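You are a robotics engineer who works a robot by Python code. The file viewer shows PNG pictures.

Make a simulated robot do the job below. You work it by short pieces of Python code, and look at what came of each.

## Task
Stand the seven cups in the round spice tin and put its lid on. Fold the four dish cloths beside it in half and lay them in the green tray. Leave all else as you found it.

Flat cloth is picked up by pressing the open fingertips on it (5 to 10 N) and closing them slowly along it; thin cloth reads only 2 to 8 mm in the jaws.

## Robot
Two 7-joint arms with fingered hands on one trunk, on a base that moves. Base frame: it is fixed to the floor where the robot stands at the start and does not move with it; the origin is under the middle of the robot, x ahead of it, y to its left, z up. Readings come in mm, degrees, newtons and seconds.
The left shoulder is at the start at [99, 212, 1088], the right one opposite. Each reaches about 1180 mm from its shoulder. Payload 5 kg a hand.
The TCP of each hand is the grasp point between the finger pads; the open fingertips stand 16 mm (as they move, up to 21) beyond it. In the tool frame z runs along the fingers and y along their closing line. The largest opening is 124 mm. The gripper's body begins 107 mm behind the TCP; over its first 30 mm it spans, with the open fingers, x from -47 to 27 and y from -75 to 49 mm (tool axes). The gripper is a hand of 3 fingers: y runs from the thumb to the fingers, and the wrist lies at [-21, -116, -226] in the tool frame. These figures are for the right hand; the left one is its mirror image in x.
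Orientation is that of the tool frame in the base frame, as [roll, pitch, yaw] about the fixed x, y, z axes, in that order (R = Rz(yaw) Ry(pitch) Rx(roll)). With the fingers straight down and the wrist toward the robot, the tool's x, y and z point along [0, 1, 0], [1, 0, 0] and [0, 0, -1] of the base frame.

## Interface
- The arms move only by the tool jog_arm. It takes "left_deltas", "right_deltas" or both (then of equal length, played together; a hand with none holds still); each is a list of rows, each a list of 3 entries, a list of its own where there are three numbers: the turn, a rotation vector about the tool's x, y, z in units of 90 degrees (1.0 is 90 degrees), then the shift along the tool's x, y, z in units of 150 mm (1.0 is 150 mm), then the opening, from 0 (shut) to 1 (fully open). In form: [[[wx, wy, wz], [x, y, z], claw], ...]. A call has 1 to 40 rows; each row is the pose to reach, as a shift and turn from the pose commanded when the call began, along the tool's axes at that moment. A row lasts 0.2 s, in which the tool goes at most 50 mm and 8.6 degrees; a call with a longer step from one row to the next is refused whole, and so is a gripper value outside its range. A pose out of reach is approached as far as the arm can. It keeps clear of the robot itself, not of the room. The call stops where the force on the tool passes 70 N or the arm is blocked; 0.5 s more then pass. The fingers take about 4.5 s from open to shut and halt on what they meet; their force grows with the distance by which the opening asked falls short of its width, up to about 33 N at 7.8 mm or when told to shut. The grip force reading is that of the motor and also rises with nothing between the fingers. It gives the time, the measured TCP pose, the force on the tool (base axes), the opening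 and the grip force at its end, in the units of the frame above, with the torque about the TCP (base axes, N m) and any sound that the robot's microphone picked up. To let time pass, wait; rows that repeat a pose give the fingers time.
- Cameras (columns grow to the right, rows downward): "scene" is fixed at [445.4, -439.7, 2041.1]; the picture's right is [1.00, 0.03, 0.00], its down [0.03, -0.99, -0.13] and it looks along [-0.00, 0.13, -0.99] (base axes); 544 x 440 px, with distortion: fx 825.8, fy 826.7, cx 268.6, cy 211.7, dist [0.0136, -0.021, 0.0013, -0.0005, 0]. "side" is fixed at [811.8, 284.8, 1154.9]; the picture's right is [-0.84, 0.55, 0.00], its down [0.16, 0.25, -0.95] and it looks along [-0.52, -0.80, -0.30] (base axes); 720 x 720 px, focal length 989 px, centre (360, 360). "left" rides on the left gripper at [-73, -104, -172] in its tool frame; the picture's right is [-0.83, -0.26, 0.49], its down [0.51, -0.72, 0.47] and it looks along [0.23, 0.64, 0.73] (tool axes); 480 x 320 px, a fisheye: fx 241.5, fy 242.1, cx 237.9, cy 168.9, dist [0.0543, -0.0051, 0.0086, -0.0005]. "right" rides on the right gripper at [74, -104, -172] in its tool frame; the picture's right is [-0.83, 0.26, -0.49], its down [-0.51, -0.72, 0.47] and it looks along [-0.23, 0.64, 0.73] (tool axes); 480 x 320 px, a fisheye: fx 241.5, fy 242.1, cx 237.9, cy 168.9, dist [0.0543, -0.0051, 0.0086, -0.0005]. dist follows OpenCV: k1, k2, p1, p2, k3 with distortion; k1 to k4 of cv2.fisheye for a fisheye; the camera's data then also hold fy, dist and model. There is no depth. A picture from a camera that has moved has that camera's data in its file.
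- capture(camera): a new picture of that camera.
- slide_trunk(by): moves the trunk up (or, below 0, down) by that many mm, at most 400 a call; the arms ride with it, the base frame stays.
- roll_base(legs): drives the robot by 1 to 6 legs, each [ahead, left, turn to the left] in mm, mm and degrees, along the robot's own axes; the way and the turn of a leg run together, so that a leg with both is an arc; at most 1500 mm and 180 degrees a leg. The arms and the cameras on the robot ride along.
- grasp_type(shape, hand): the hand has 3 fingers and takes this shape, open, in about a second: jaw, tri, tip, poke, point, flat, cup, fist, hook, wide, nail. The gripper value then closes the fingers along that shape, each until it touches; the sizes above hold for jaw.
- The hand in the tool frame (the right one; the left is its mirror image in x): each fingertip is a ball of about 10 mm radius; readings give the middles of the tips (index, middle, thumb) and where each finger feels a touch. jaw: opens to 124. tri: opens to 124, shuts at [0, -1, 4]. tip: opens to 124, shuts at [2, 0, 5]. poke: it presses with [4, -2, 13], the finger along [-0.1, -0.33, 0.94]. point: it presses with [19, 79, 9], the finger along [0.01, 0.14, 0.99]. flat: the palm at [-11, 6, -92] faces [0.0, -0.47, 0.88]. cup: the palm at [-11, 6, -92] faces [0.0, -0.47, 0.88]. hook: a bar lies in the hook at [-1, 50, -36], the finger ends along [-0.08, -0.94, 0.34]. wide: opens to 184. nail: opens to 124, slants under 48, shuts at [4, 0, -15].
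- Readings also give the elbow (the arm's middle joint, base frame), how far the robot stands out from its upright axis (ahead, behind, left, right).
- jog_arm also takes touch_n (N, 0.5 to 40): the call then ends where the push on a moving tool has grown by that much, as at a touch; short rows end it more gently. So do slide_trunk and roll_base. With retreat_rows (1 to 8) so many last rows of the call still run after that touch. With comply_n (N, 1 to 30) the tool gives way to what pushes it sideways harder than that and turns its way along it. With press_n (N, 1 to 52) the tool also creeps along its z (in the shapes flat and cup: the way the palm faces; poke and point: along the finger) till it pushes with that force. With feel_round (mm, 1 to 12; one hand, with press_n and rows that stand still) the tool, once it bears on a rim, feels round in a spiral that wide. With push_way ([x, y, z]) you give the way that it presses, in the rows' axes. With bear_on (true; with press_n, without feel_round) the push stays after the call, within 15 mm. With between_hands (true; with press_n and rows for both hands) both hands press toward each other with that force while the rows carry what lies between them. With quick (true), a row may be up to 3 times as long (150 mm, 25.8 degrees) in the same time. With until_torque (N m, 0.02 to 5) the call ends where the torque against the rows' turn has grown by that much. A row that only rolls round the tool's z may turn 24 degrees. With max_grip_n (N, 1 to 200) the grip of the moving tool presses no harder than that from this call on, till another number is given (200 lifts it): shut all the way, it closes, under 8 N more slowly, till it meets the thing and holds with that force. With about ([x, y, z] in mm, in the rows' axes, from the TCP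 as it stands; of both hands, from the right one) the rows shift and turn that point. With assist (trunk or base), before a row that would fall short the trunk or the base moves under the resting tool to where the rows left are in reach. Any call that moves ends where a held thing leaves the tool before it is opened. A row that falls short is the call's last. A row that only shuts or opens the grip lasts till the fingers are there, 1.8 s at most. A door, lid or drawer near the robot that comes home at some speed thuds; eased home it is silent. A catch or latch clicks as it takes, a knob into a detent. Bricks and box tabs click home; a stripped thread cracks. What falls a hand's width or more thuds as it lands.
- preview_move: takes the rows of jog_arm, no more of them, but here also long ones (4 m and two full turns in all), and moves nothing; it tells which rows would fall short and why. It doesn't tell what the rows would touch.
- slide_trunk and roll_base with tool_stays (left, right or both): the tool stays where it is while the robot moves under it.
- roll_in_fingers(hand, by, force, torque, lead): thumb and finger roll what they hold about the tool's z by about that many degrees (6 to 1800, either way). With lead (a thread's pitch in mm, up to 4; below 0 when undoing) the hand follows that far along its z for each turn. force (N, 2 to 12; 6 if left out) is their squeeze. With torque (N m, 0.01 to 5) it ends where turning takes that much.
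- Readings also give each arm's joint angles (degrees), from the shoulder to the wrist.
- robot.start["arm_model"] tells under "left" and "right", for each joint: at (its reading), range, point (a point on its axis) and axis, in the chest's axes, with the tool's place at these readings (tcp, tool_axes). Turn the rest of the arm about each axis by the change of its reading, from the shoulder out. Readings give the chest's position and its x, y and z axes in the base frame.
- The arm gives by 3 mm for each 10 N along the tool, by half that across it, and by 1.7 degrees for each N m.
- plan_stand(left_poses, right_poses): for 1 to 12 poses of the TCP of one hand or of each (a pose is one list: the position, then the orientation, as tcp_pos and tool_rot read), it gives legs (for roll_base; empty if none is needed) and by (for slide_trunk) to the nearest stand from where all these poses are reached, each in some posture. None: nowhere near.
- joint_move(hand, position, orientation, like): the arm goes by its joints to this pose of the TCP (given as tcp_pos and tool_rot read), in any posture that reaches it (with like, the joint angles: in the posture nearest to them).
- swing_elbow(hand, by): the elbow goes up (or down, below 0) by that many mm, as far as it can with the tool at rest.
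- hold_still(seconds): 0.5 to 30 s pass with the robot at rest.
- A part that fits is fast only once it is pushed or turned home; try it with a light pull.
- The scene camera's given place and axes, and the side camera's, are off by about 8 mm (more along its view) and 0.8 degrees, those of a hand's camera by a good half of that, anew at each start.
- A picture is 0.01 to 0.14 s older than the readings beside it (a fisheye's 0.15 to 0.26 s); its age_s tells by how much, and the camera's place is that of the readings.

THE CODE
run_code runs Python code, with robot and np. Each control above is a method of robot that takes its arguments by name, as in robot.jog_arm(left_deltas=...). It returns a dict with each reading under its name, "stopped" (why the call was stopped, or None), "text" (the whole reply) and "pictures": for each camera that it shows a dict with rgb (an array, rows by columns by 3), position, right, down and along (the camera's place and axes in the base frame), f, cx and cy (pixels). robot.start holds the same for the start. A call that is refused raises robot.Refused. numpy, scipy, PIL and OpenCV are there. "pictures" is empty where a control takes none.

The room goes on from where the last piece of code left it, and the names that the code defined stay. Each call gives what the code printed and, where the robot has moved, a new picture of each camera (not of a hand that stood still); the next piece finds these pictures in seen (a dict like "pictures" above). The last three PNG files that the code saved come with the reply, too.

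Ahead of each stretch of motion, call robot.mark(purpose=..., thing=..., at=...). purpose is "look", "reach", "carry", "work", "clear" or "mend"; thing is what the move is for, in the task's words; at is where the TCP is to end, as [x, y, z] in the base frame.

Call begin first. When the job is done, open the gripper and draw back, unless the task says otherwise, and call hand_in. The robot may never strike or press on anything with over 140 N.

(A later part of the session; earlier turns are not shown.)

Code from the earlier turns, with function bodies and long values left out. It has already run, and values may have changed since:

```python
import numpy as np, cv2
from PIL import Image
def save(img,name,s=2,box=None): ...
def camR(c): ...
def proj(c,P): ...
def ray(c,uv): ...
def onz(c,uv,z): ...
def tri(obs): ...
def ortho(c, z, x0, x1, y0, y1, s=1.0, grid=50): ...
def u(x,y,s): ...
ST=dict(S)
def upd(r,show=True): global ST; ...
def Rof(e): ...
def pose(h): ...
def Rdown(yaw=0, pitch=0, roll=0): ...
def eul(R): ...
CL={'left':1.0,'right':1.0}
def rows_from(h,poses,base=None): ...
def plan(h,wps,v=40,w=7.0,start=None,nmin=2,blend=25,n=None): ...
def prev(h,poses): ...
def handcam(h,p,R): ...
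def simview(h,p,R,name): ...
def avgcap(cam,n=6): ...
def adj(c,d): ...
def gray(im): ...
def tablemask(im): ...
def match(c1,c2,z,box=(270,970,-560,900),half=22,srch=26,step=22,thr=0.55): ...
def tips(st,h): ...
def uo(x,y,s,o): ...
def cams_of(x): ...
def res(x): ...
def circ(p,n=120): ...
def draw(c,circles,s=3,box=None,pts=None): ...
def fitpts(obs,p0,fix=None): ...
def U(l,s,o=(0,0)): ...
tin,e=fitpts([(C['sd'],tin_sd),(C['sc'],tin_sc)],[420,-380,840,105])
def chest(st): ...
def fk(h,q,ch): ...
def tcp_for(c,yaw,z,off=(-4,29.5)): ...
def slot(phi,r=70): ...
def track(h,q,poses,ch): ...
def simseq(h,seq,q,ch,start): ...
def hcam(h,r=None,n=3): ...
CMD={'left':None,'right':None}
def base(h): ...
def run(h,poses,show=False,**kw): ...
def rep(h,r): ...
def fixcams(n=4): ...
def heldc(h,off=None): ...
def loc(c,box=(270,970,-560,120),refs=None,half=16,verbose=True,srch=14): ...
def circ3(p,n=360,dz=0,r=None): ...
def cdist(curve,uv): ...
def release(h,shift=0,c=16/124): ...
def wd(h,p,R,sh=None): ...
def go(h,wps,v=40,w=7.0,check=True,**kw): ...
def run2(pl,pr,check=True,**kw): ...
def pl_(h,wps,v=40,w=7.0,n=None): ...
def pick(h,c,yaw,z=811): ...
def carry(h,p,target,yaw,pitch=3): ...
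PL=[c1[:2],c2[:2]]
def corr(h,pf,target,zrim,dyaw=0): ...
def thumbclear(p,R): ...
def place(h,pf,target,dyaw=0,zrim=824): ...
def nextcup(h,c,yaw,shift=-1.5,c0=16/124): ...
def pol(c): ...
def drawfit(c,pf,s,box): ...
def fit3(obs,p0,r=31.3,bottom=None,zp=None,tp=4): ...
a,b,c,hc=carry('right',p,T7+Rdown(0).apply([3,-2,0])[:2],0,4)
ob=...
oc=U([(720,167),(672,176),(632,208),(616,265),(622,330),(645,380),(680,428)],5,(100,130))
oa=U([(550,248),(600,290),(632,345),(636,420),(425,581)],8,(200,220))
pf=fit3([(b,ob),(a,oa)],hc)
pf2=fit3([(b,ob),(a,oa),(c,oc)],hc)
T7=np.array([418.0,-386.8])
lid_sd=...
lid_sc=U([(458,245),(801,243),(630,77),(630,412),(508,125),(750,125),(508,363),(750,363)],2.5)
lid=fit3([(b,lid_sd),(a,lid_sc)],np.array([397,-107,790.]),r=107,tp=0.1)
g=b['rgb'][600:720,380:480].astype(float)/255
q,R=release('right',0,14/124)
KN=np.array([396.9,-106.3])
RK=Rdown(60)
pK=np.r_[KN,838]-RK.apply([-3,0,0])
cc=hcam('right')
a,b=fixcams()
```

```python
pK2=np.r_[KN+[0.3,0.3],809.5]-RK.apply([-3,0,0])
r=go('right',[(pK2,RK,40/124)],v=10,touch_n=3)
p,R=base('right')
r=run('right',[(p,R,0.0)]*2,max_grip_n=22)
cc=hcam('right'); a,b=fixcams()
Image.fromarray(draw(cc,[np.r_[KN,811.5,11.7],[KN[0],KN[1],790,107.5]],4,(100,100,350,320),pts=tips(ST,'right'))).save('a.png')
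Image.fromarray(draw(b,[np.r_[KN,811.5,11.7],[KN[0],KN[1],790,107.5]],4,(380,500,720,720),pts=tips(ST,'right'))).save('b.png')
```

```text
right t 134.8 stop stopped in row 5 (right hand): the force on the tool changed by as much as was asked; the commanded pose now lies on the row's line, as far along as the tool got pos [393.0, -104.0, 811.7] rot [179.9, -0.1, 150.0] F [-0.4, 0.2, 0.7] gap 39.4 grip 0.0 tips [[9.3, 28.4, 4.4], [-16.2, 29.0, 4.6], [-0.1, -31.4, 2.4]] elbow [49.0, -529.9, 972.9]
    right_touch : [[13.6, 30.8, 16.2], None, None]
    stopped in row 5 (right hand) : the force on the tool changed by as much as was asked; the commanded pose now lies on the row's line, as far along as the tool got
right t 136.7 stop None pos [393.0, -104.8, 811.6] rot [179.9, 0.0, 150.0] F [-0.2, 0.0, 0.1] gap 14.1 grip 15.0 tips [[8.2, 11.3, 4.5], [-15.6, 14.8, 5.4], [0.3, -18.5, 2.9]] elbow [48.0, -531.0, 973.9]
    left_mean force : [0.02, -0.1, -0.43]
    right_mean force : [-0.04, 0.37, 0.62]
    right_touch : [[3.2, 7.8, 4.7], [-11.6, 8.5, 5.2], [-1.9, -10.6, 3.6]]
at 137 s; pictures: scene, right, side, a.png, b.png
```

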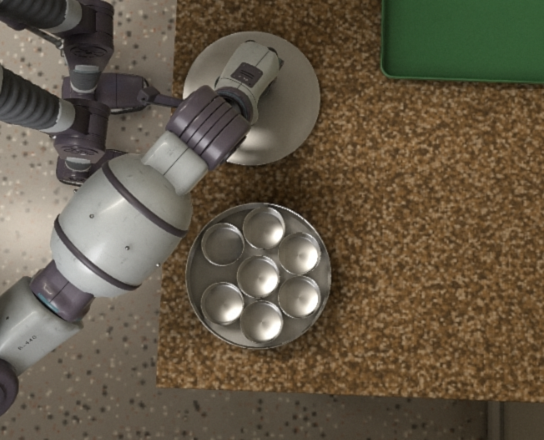

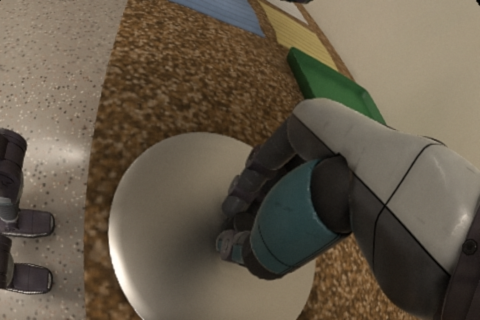

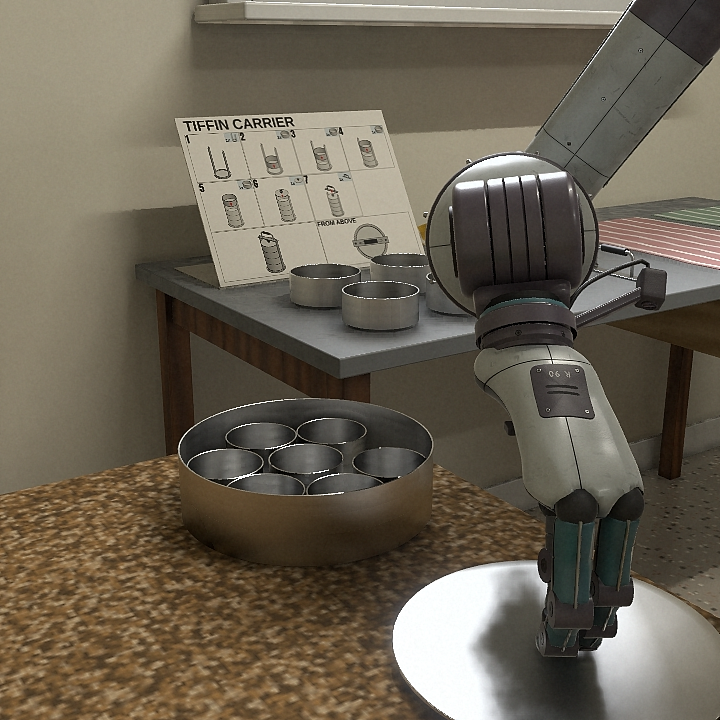

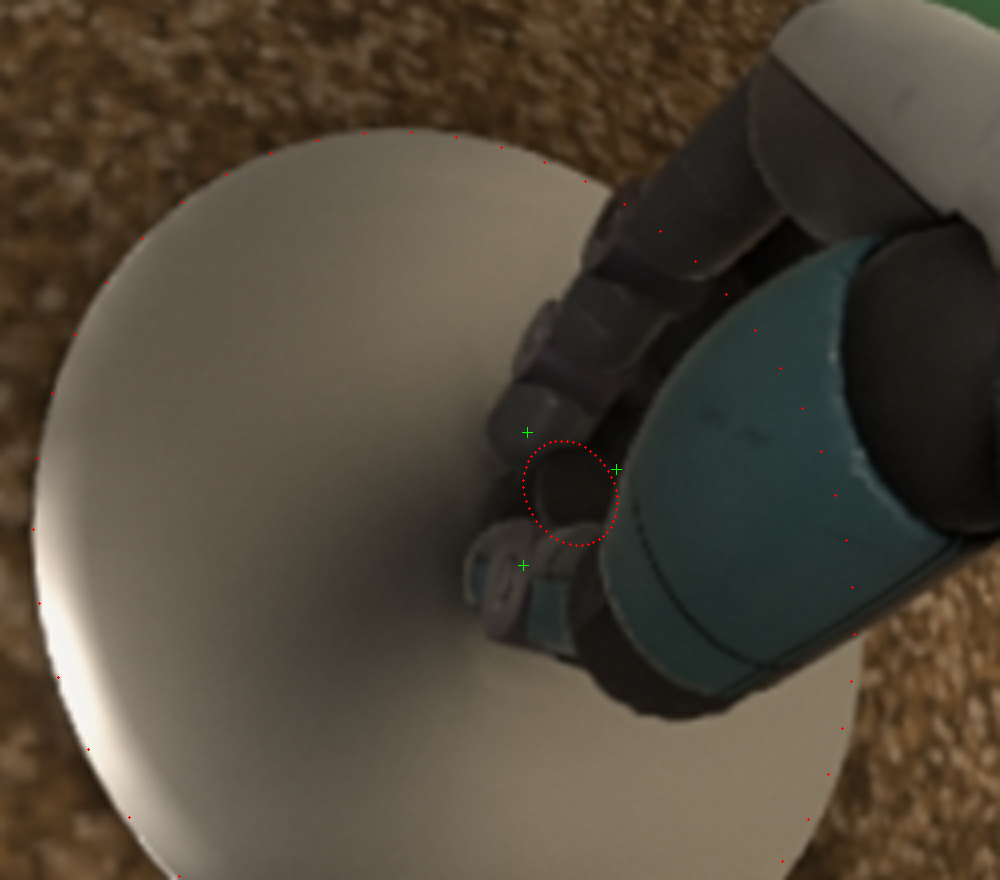

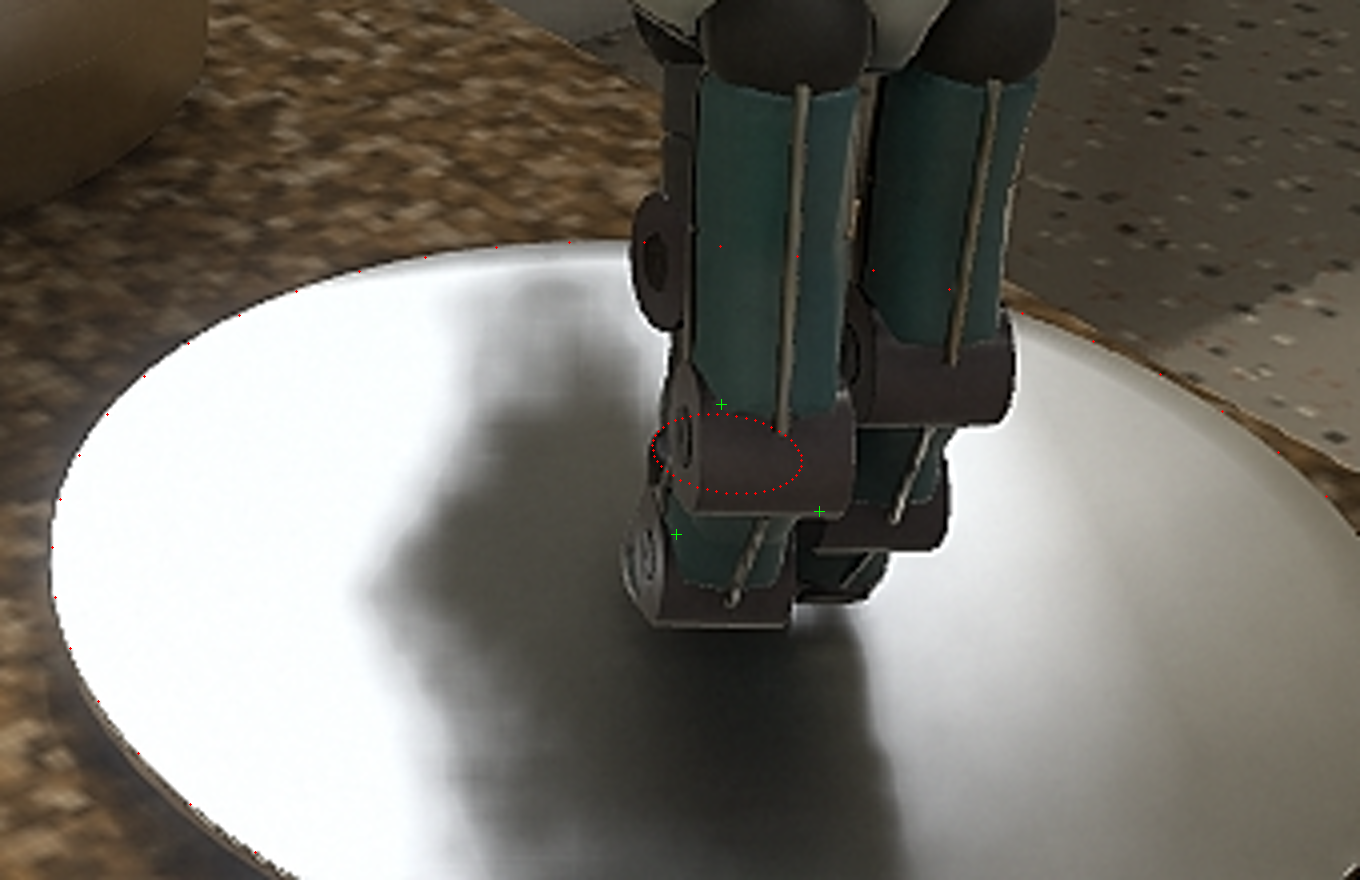

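```python
p,R=base('right'); dl=tin[:2]-KN
pL=np.r_[p[:2]+dl,883]
robot.mark(purpose='carry',thing='lid',at=[pL[0],pL[1],864])
r=go('right',[(p+[0,0,25],None,0,12),(p+[4,-20,78],None,0,22),(pL+[0,20,6],None,0,30),(pL,None,0,15)],v=30)
a,b=fixcams(); hl=np.r_[tin[:2],790+883-811.6,107.5]
Image.fromarray(draw(b,[hl,tin],5,(165,330,445,540))).save('a.png')
Image.fromarray(draw(a,[hl],6,(170,185,350,365))).save('b.png')
```

```text
right t 140.6 stop None pos [416.1, -383.2, 883.7] rot [179.9, -0.1, 150.3] F [0.0, 0.2, -2.1] gap 12.8 grip 21.6 tips [[7.6, 11.0, 3.6], [-15.6, 14.8, 5.4], [-0.5, -18.3, 2.4]] elbow [-28.1, -660.1, 1175.1]
    right_touch : [[3.4, 7.0, 5.4], [-11.8, 10.4, 4.9], [-2.1, -11.4, 3.4]]
at 141 s; pictures: scene, right, side, a.png, b.png
```

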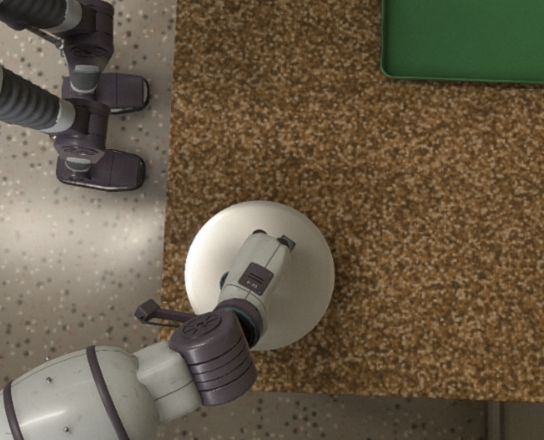

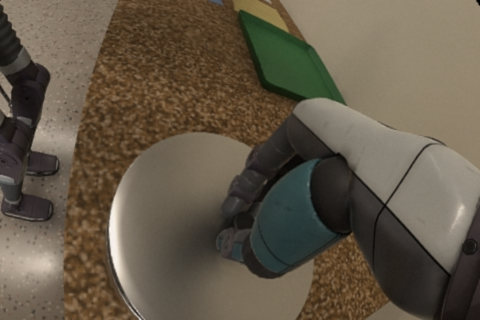

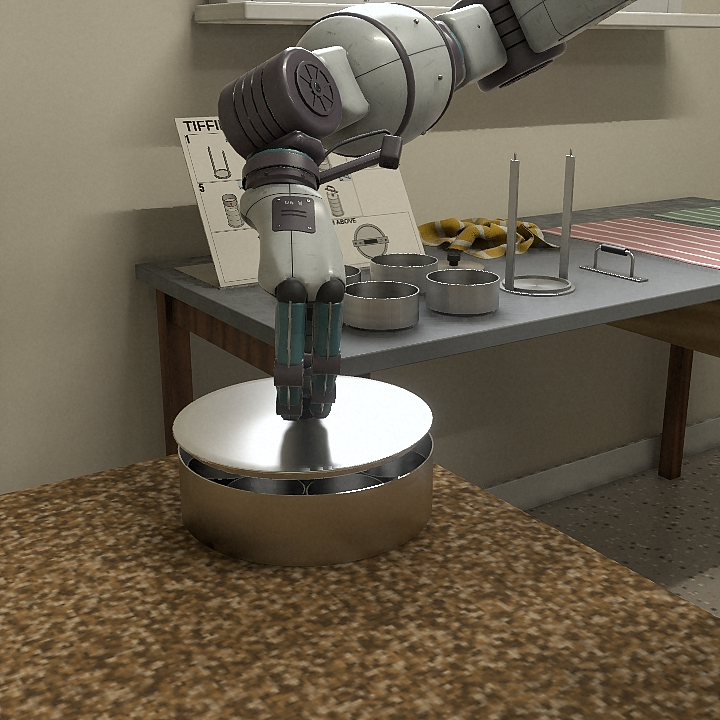

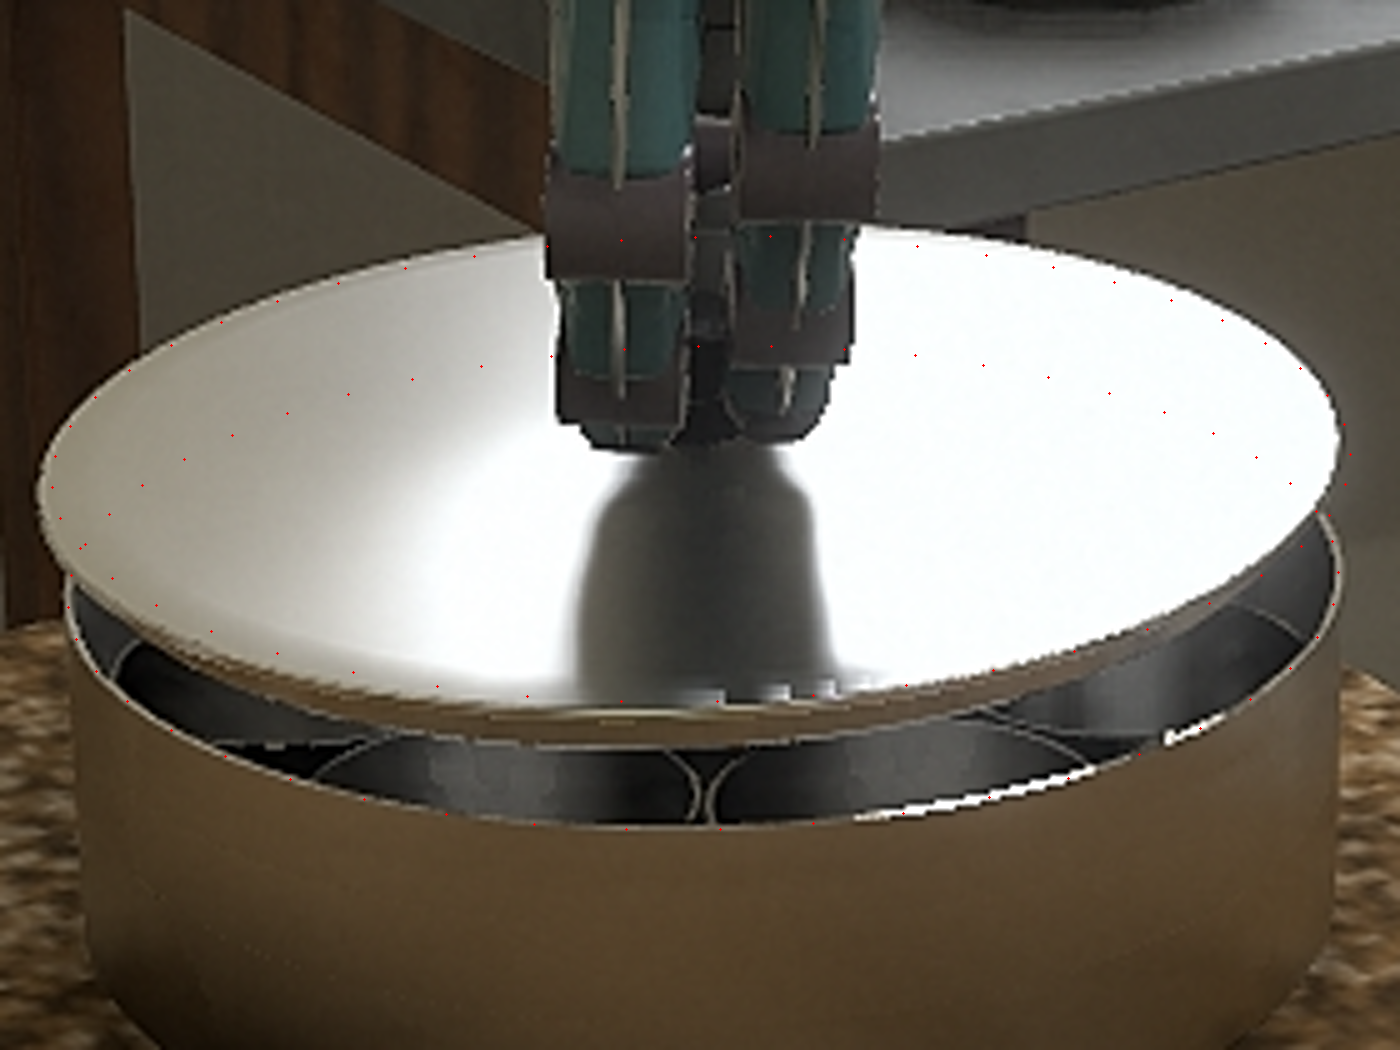

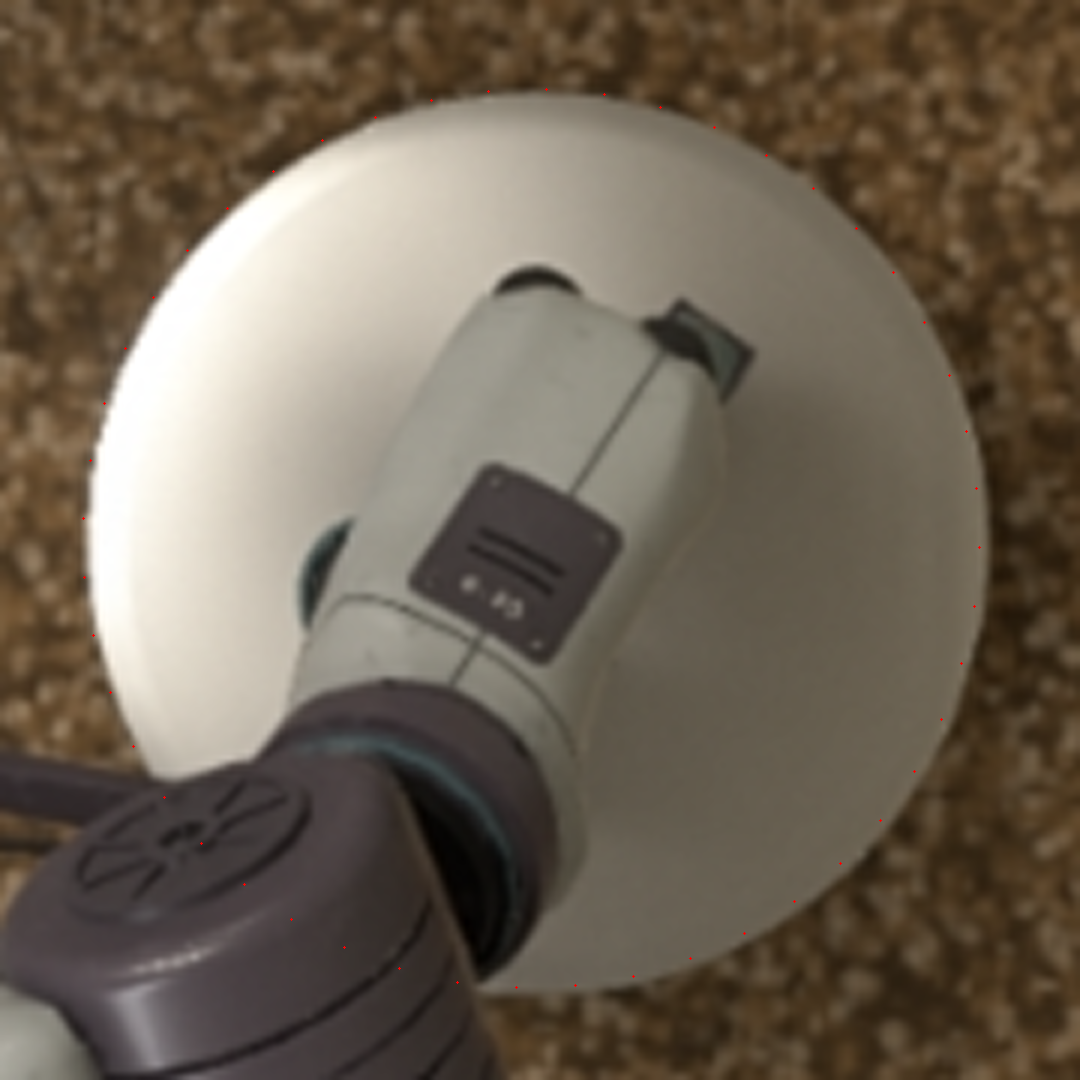

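```python
ol=U([(38,490),(50,445),(100,388),(180,337),(300,286),(430,251),(530,233),(900,228),(1030,243),(1150,273),(1250,320),(1315,372),(1340,430),(1330,485),(50,540),(100,597),(200,650),(330,690),(480,712),(640,718),(800,709),(950,688),(1100,647),(1220,592)],5,(165,330))
oa=U([(86,540),(105,410),(190,250),(320,145),(545,92),(770,157),(900,275),(970,420),(989,550),(965,690),(890,820),(760,935),(640,982),(520,993),(130,735)],6,(170,185))
pl=fit3([(b,ol),(a,oa)],hl,r=107.5,tp=10)
ot=U([(67,600),(85,655),(140,712),(230,762),(360,802),(520,825),(700,828),(880,816),(1060,778),(1200,728),(1290,668),(1335,600),(1337,555)],5,(165,330))
t2=fit3([(b,ot)],tin,r=105.5,tp=0.05,zp=(840.3,0.05))
Image.fromarray(draw(b,[],5,(165,330,445,540),pts=np.r_[circ3(pl,48),circ3(pl,48,dz=-10,r=103)])).save('a.png')
```

```text
rim [ 420.5 -386.2  862.    -0.7    1.9  107.5] bottom [ 419.2 -386.7  822.5] rms 0.6
rim [ 419.4 -384.4  840.3    0.     0.   105.5] bottom [ 419.4 -384.4  800.8] rms 0.73
at 141 s; pictures: a.png
```

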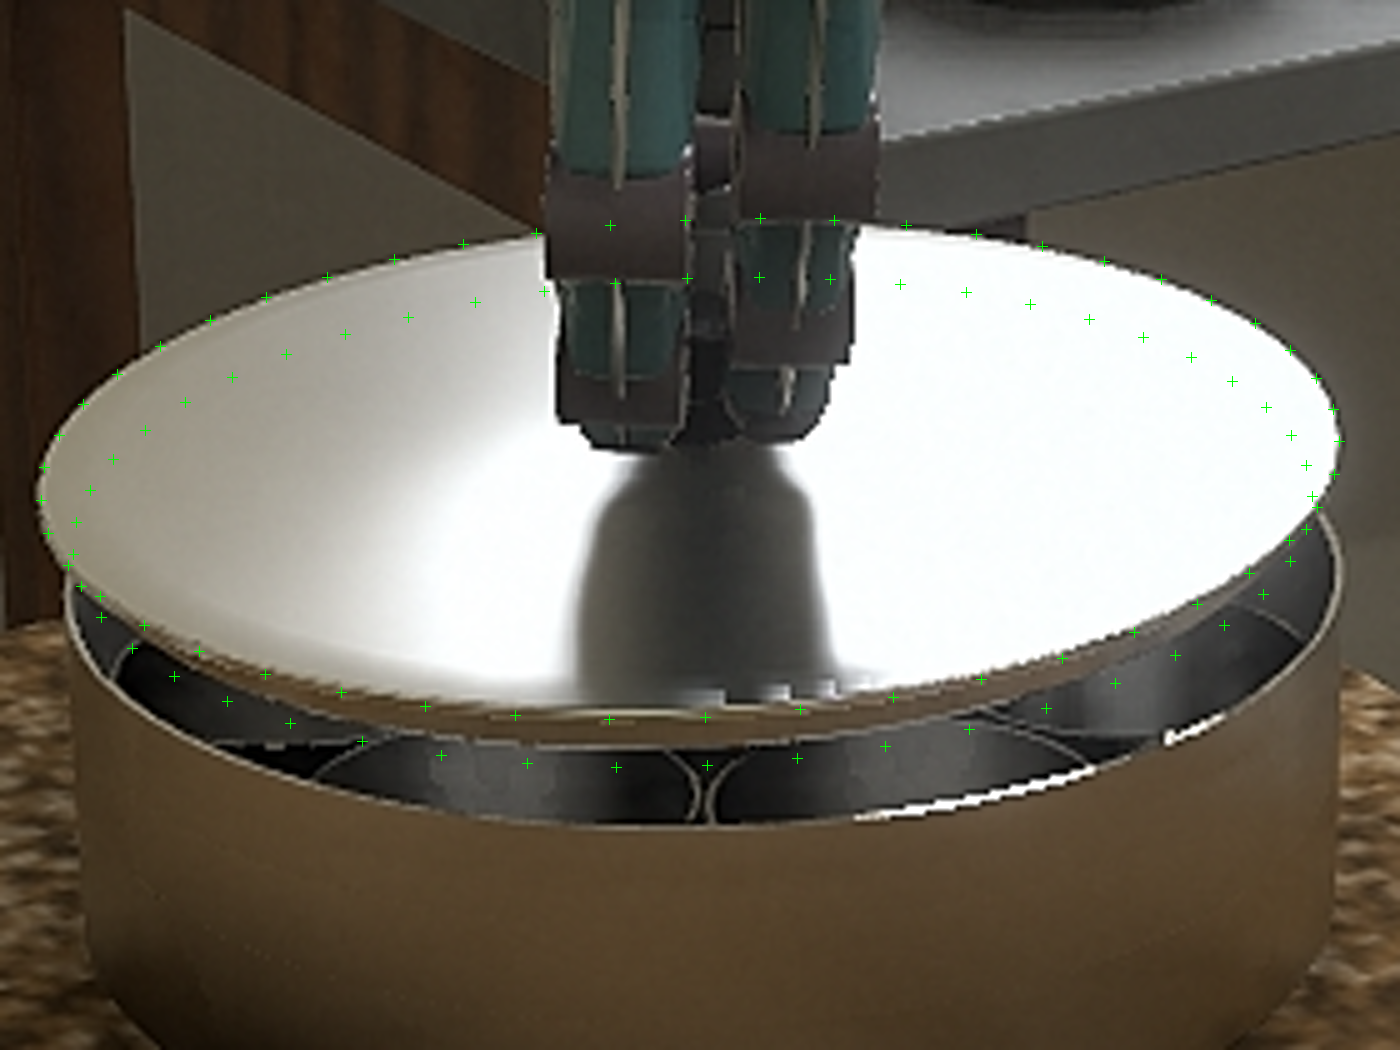

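```python
TC=np.array([418.7,-385.4])
p1,R1=corr('right',pl,TC,841.3); print(p1)
r=go('right',[(p1+[0,0,14],R1,0),(p1+[0,0,-3],R1,0)],v=3,w=1,touch_n=6)
a,b=fixcams(); hl=np.r_[TC,841.3,107.5]
Image.fromarray(draw(b,[hl],5,(165,330,445,580))).save('a.png')
Image.fromarray(draw(a,[hl],6,(170,185,350,365))).save('b.png')
```

```text
[ 412.3 -382.7  862.2]
right t 143.0 stop stopped in row 10 (right hand): the force on the tool changed by as much as was asked; the commanded pose now lies on the row's line, as far along as the tool got pos [413.4, -383.3, 866.0] rot [178.8, 0.9, 150.3] F [-0.5, 0.0, -3.9] gap 12.2 grip 22.3 tips [[9.5, 10.8, 3.8], [-16.1, 16.0, 5.5], [-0.5, -18.3, 2.4]] elbow [-38.0, -653.9, 1163.0]
    right_touch : [[4.1, 6.7, 4.8], [-12.3, 9.9, 5.0], [-1.8, -11.2, 4.0]]
    stopped in row 10 (right hand) : the force on the tool changed by as much as was asked; the commanded pose now lies on the row's line, as far along as the tool got
at 143 s; pictures: scene, right, side, a.png, b.png
```

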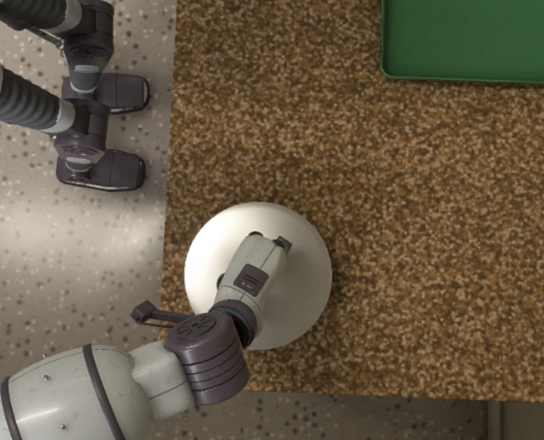

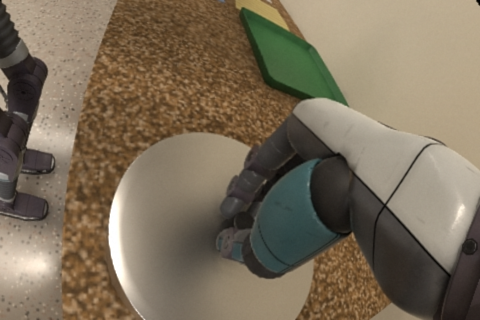

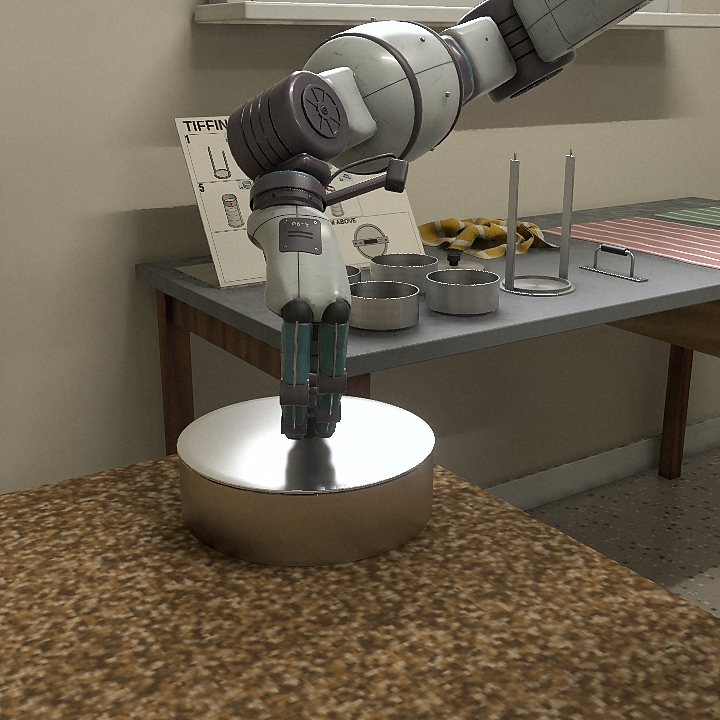

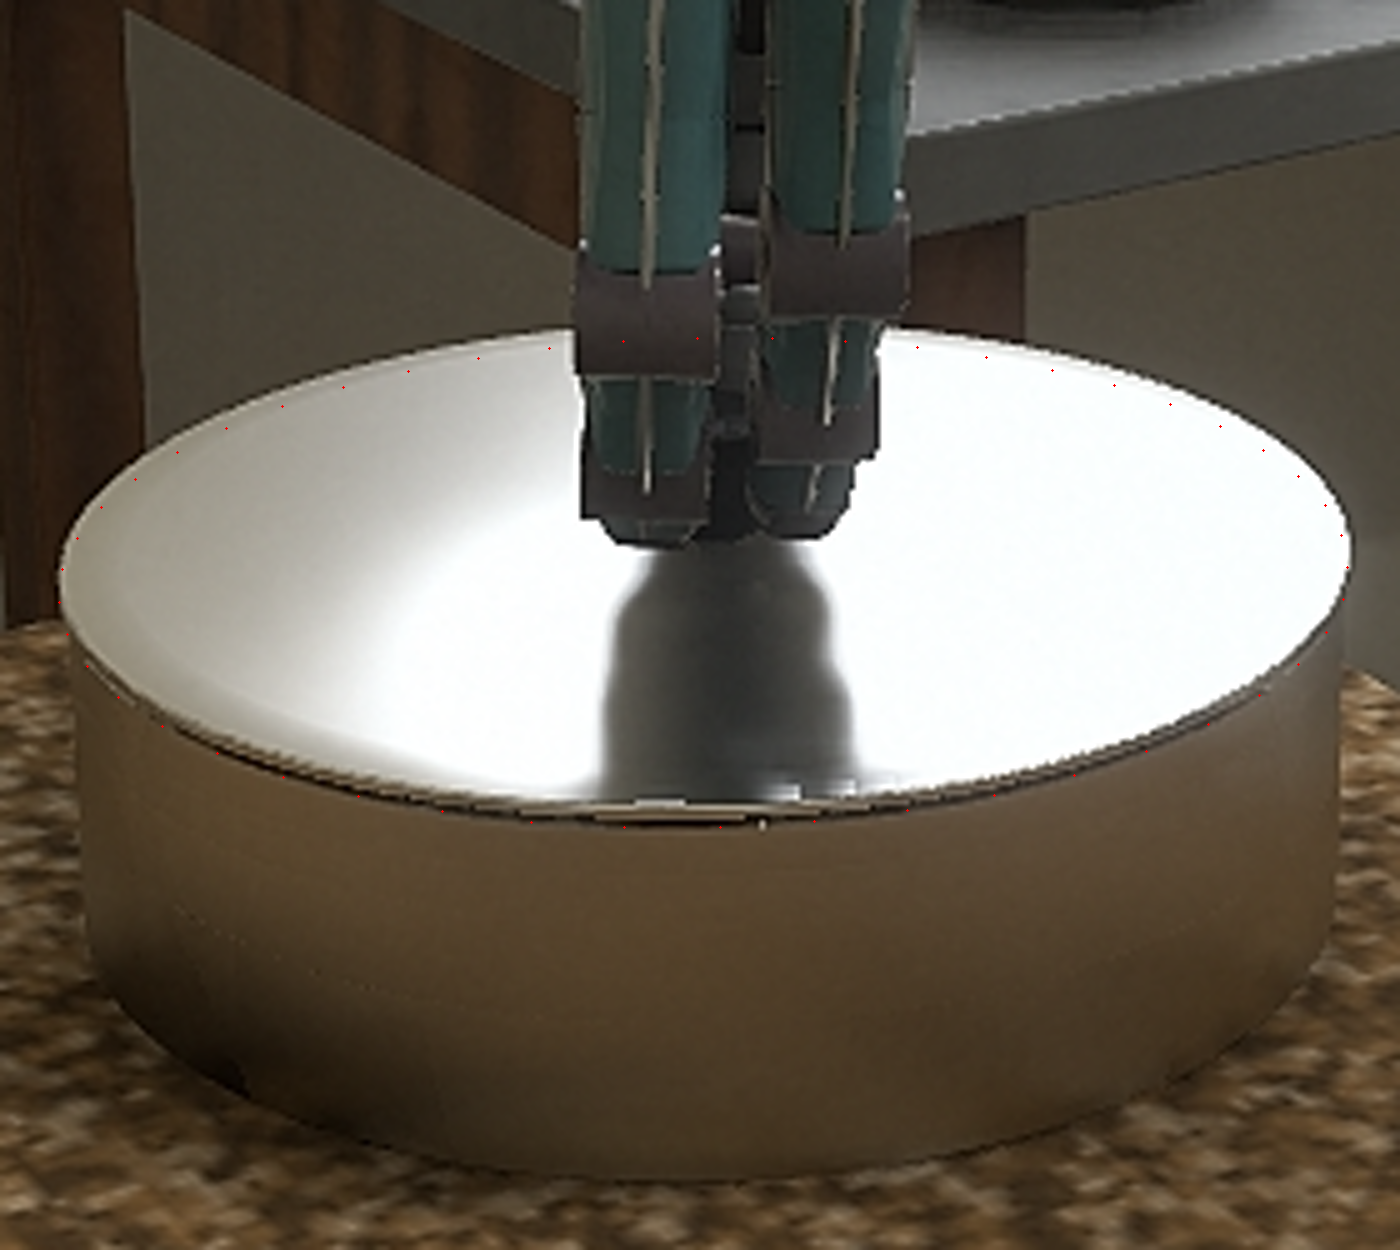

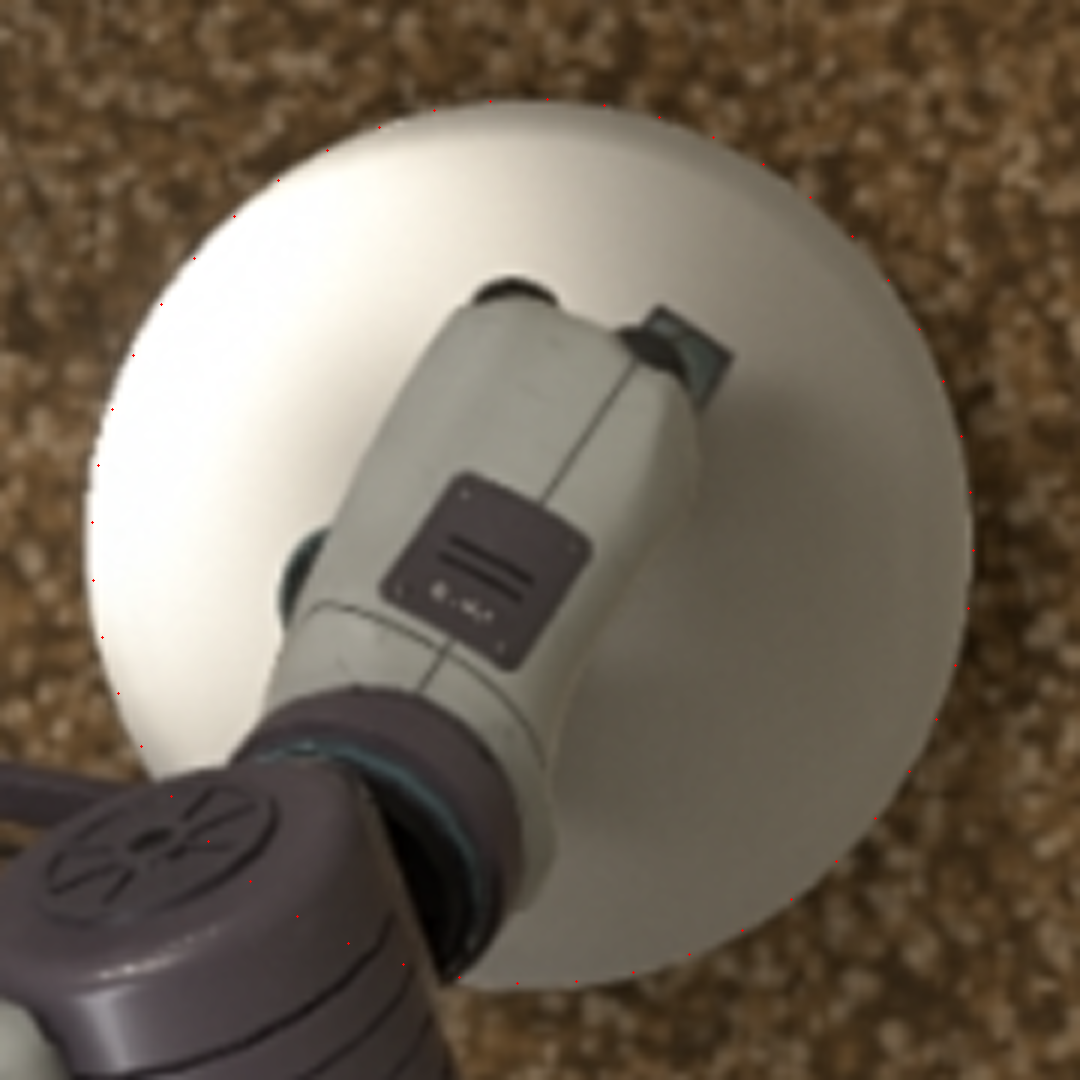

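```python
robot.mark(purpose='work',thing='lid',at=[413,-383,860])
p,R=base('right')
r=run('right',[(p,R,0)]*8,press_n=30,show=True)
a,b=fixcams()
Image.fromarray(draw(b,[hl],5,(165,330,445,580))).save('a.png')
```

```text
right t 144.9 stop None pos [414.3, -382.7, 863.0] rot [179.2, 1.4, 150.2] F [-2.1, -1.8, 28.4] gap 12.2 grip 22.2 tips [[9.4, 10.0, 4.4], [-16.1, 16.0, 5.5], [-0.5, -18.3, 2.4]] elbow [-35.9, -654.0, 1163.1]
    left_mean force : [-0.06, 0.12, 0.01]
    right_mean force : [-2.5, -2.48, 21.67]
    right_touch : [[3.5, 5.6, 4.4], [-11.6, 10.1, 5.9], [0.7, -16.1, 9.9]]
clock: 144.9
left_tcp_pos: [476.9, 221.6, 914.5]
left_tool_rot: [179.6, 0.0, 35.1]
left_contact_force: [0.0, 0.1, 0.0]
left_mean force: [-0.06, 0.12, 0.01]
left_torque: [-0.02, -0.02, 0.01]
left_finger_gap: 21.4
left_grasp_force: 0.0
left_shape: jaw
left_fingertips: [[-7.9, 20.1, 5.6], [15.0, 20.9, 4.9], [0.3, -22.5, 3.8]]
left_joint angles: [72.5, 76.1, -81.2, 130.9, 65.7, -39.7, 2.7]
left_elbow: [167.0, 667.9, 1251.8]
right_tcp_pos: [414.3, -382.7, 863.0]
right_tool_rot: [179.2, 1.4, 150.2]
right_contact_force: [-2.1, -1.8, 28.4]
right_mean force: [-2.5, -2.48, 21.67]
right_torque: [-0.34, 0.2, -0.05]
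right_finger_gap: 12.2
right_grasp_force: 22.2
right_shape: jaw
right_fingertips: [[9.4, 10.0, 4.4], [-16.1, 16.0, 5.5], [-0.5, -18.3, 2.4]]
right_touch: [[3.5, 5.6, 4.4], [-11.6, 10.1, 5.9], [0.7, -16.1, 9.9]]
right_joint angles: [-18.3, 66.7, 14.0, 123.5, 86.2, -51.9, -45.3]
right_elbow: [-35.9, -654.0, 1163.1]
right joints allow a turn about the tool's z of: [190.0, -170.0]
trunk travel left (down, up): [-516.0, 47.0]
robot x, y, heading: [-0.6, -1.6, 0.1]
stands out: [540.0, 260.0, 750.0, 750.0]
chest position: [19.3, 1.3, 1337.7]
chest axes: [[0.9574, -0.0002, -0.2887], [-0.0001, 1.0, -0.001], [0.2887, 0.001, 0.9574]]
at 145 s; pictures: scene, right, side, a.png
```

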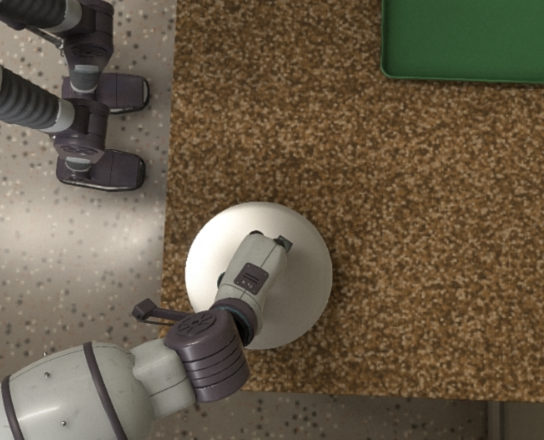

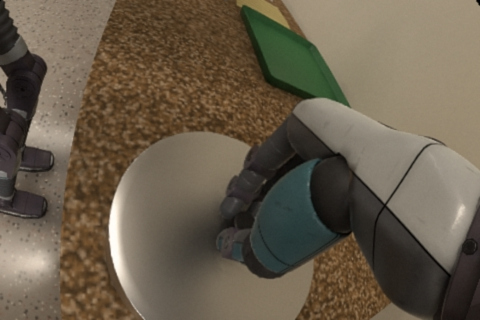

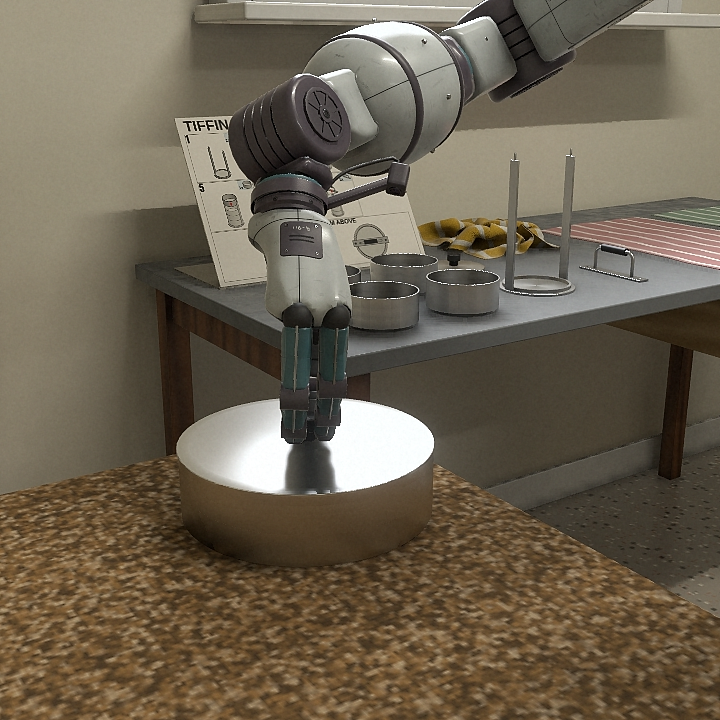

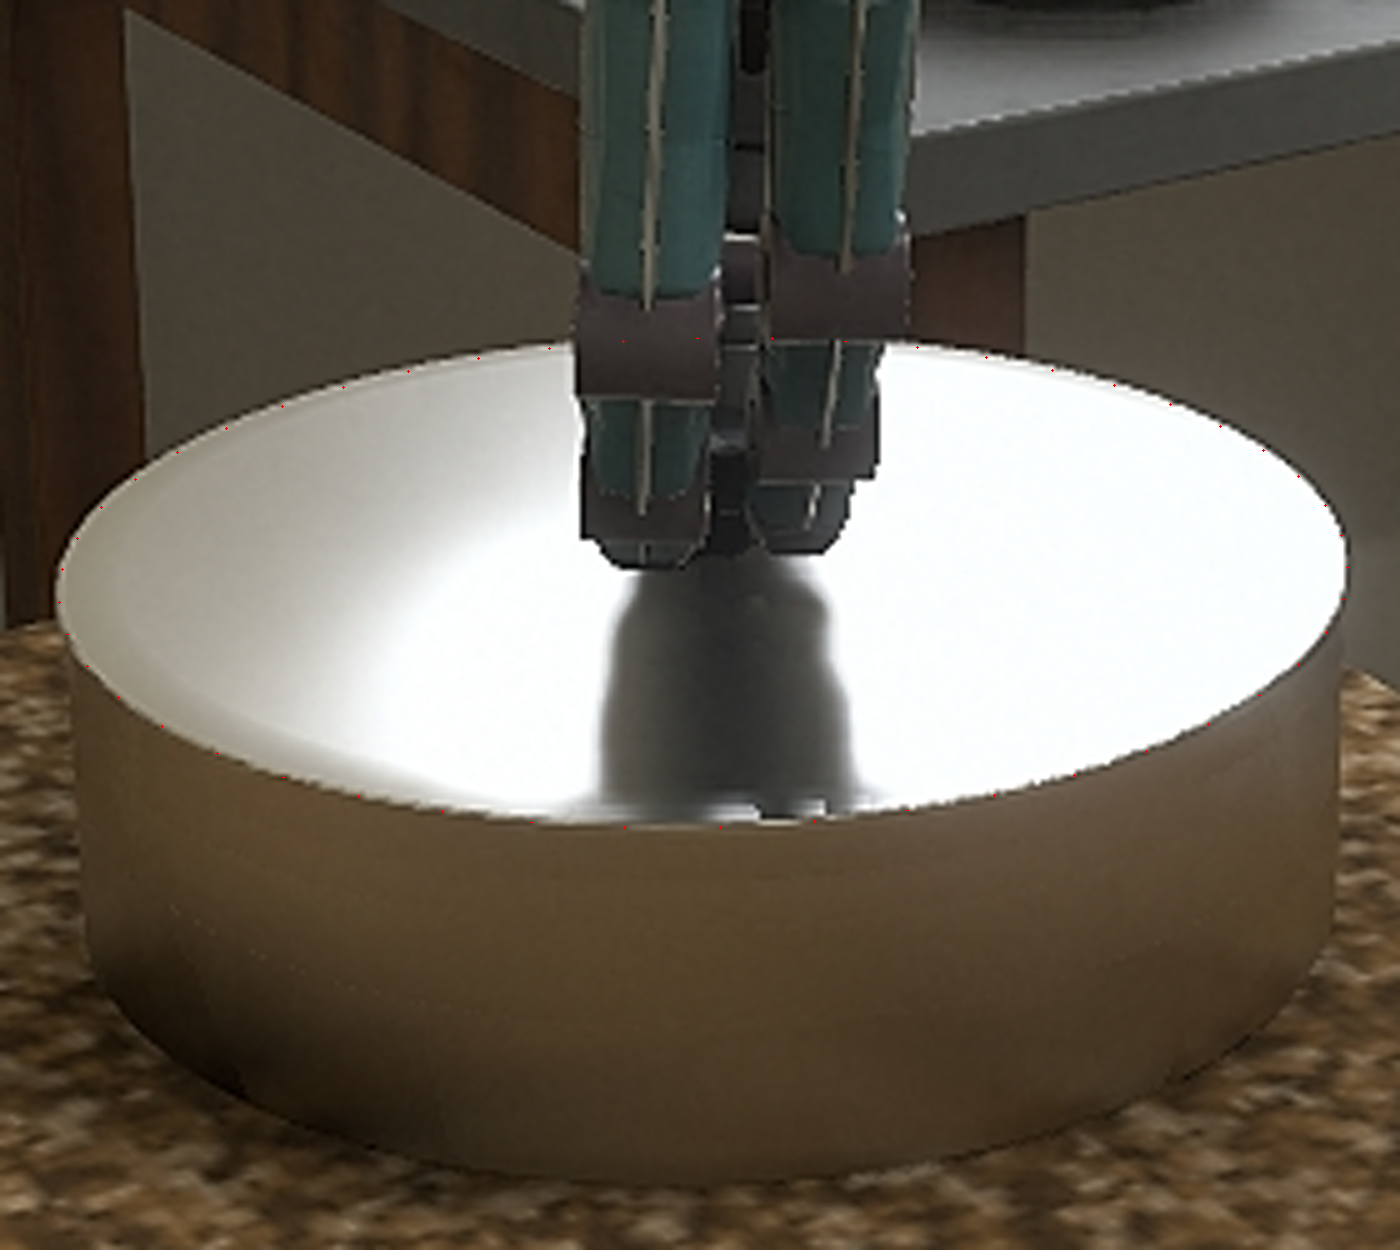

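```python
def rel(h,ds,claw=None,**kw):
    """rows as base-frame shifts from the commanded pose"""
    R=pose(h)[1]; c=CL[h] if claw is None else claw
    r=robot.jog_arm(**{h+'_deltas':[[[0,0,0],(R.inv().apply(d)/150).tolist(),c] for d in ds]},**kw)
    CL[h]=c; CMD[h]=None; upd(r,False); rep(h,r); return r
r=rel('right',[[0,0,2.5],[0,0,5],[0,0,7.5]])
```

```text
right t 145.9 stop None pos [414.3, -382.8, 863.4] rot [178.7, 1.3, 150.2] F [-3.0, -2.2, 9.8] gap 11.8 grip 21.6 tips [[9.4, 10.0, 4.4], [-16.1, 16.0, 5.5], [-0.5, -18.3, 2.4]] elbow [-38.1, -653.0, 1161.0]
    right_touch : [[4.1, 6.2, 3.5], [-11.2, 9.9, 5.9], [-1.1, -12.9, 6.1]]
at 146 s; pictures: scene, side
```

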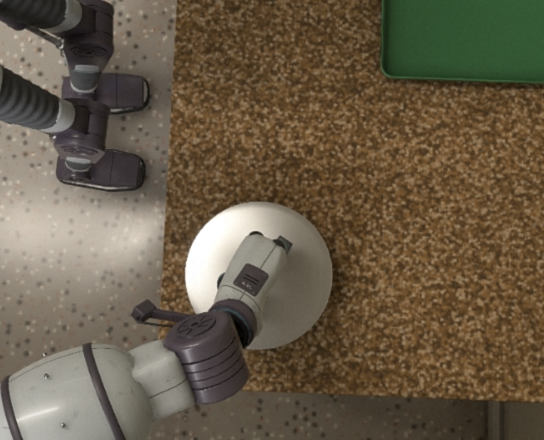

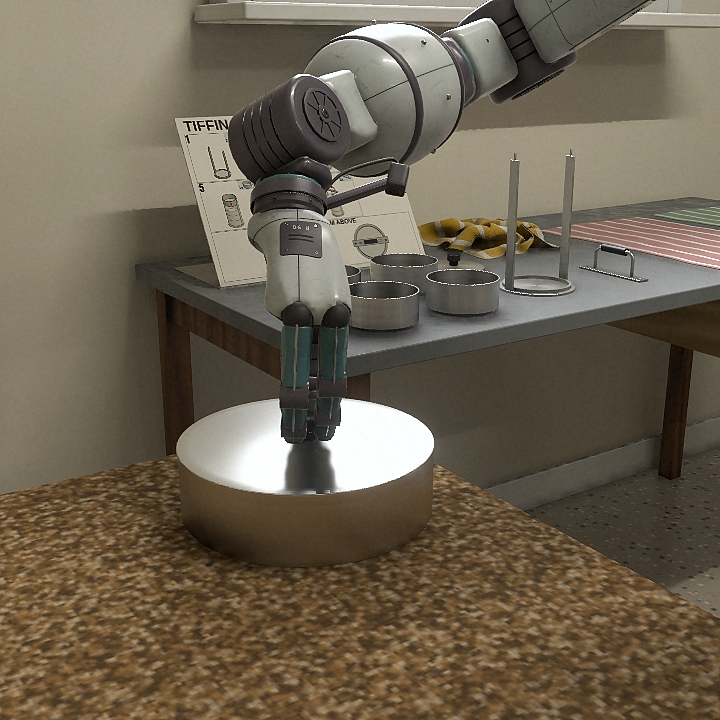

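```python
r=rel('right',[[-0.3,-0.2,2],[-0.5,-0.4,4],[-0.6,-0.5,5.7]])
a,b=fixcams()
Image.fromarray(draw(b,[hl],5,(165,330,445,580))).save('a.png')
```

```text
right t 146.8 stop None pos [413.9, -383.4, 863.9] rot [178.6, 1.1, 150.2] F [1.1, 0.6, -0.9] gap 11.5 grip 21.6 tips [[9.4, 10.0, 4.4], [-15.9, 16.6, 5.5], [0.9, -17.6, 2.5]] elbow [-39.9, -652.7, 1160.9]
    right_touch : [[4.3, 7.1, 4.3], [-12.0, 12.0, 6.4], [-2.1, -9.6, 4.6]]
at 147 s; pictures: scene, side, a.png
```

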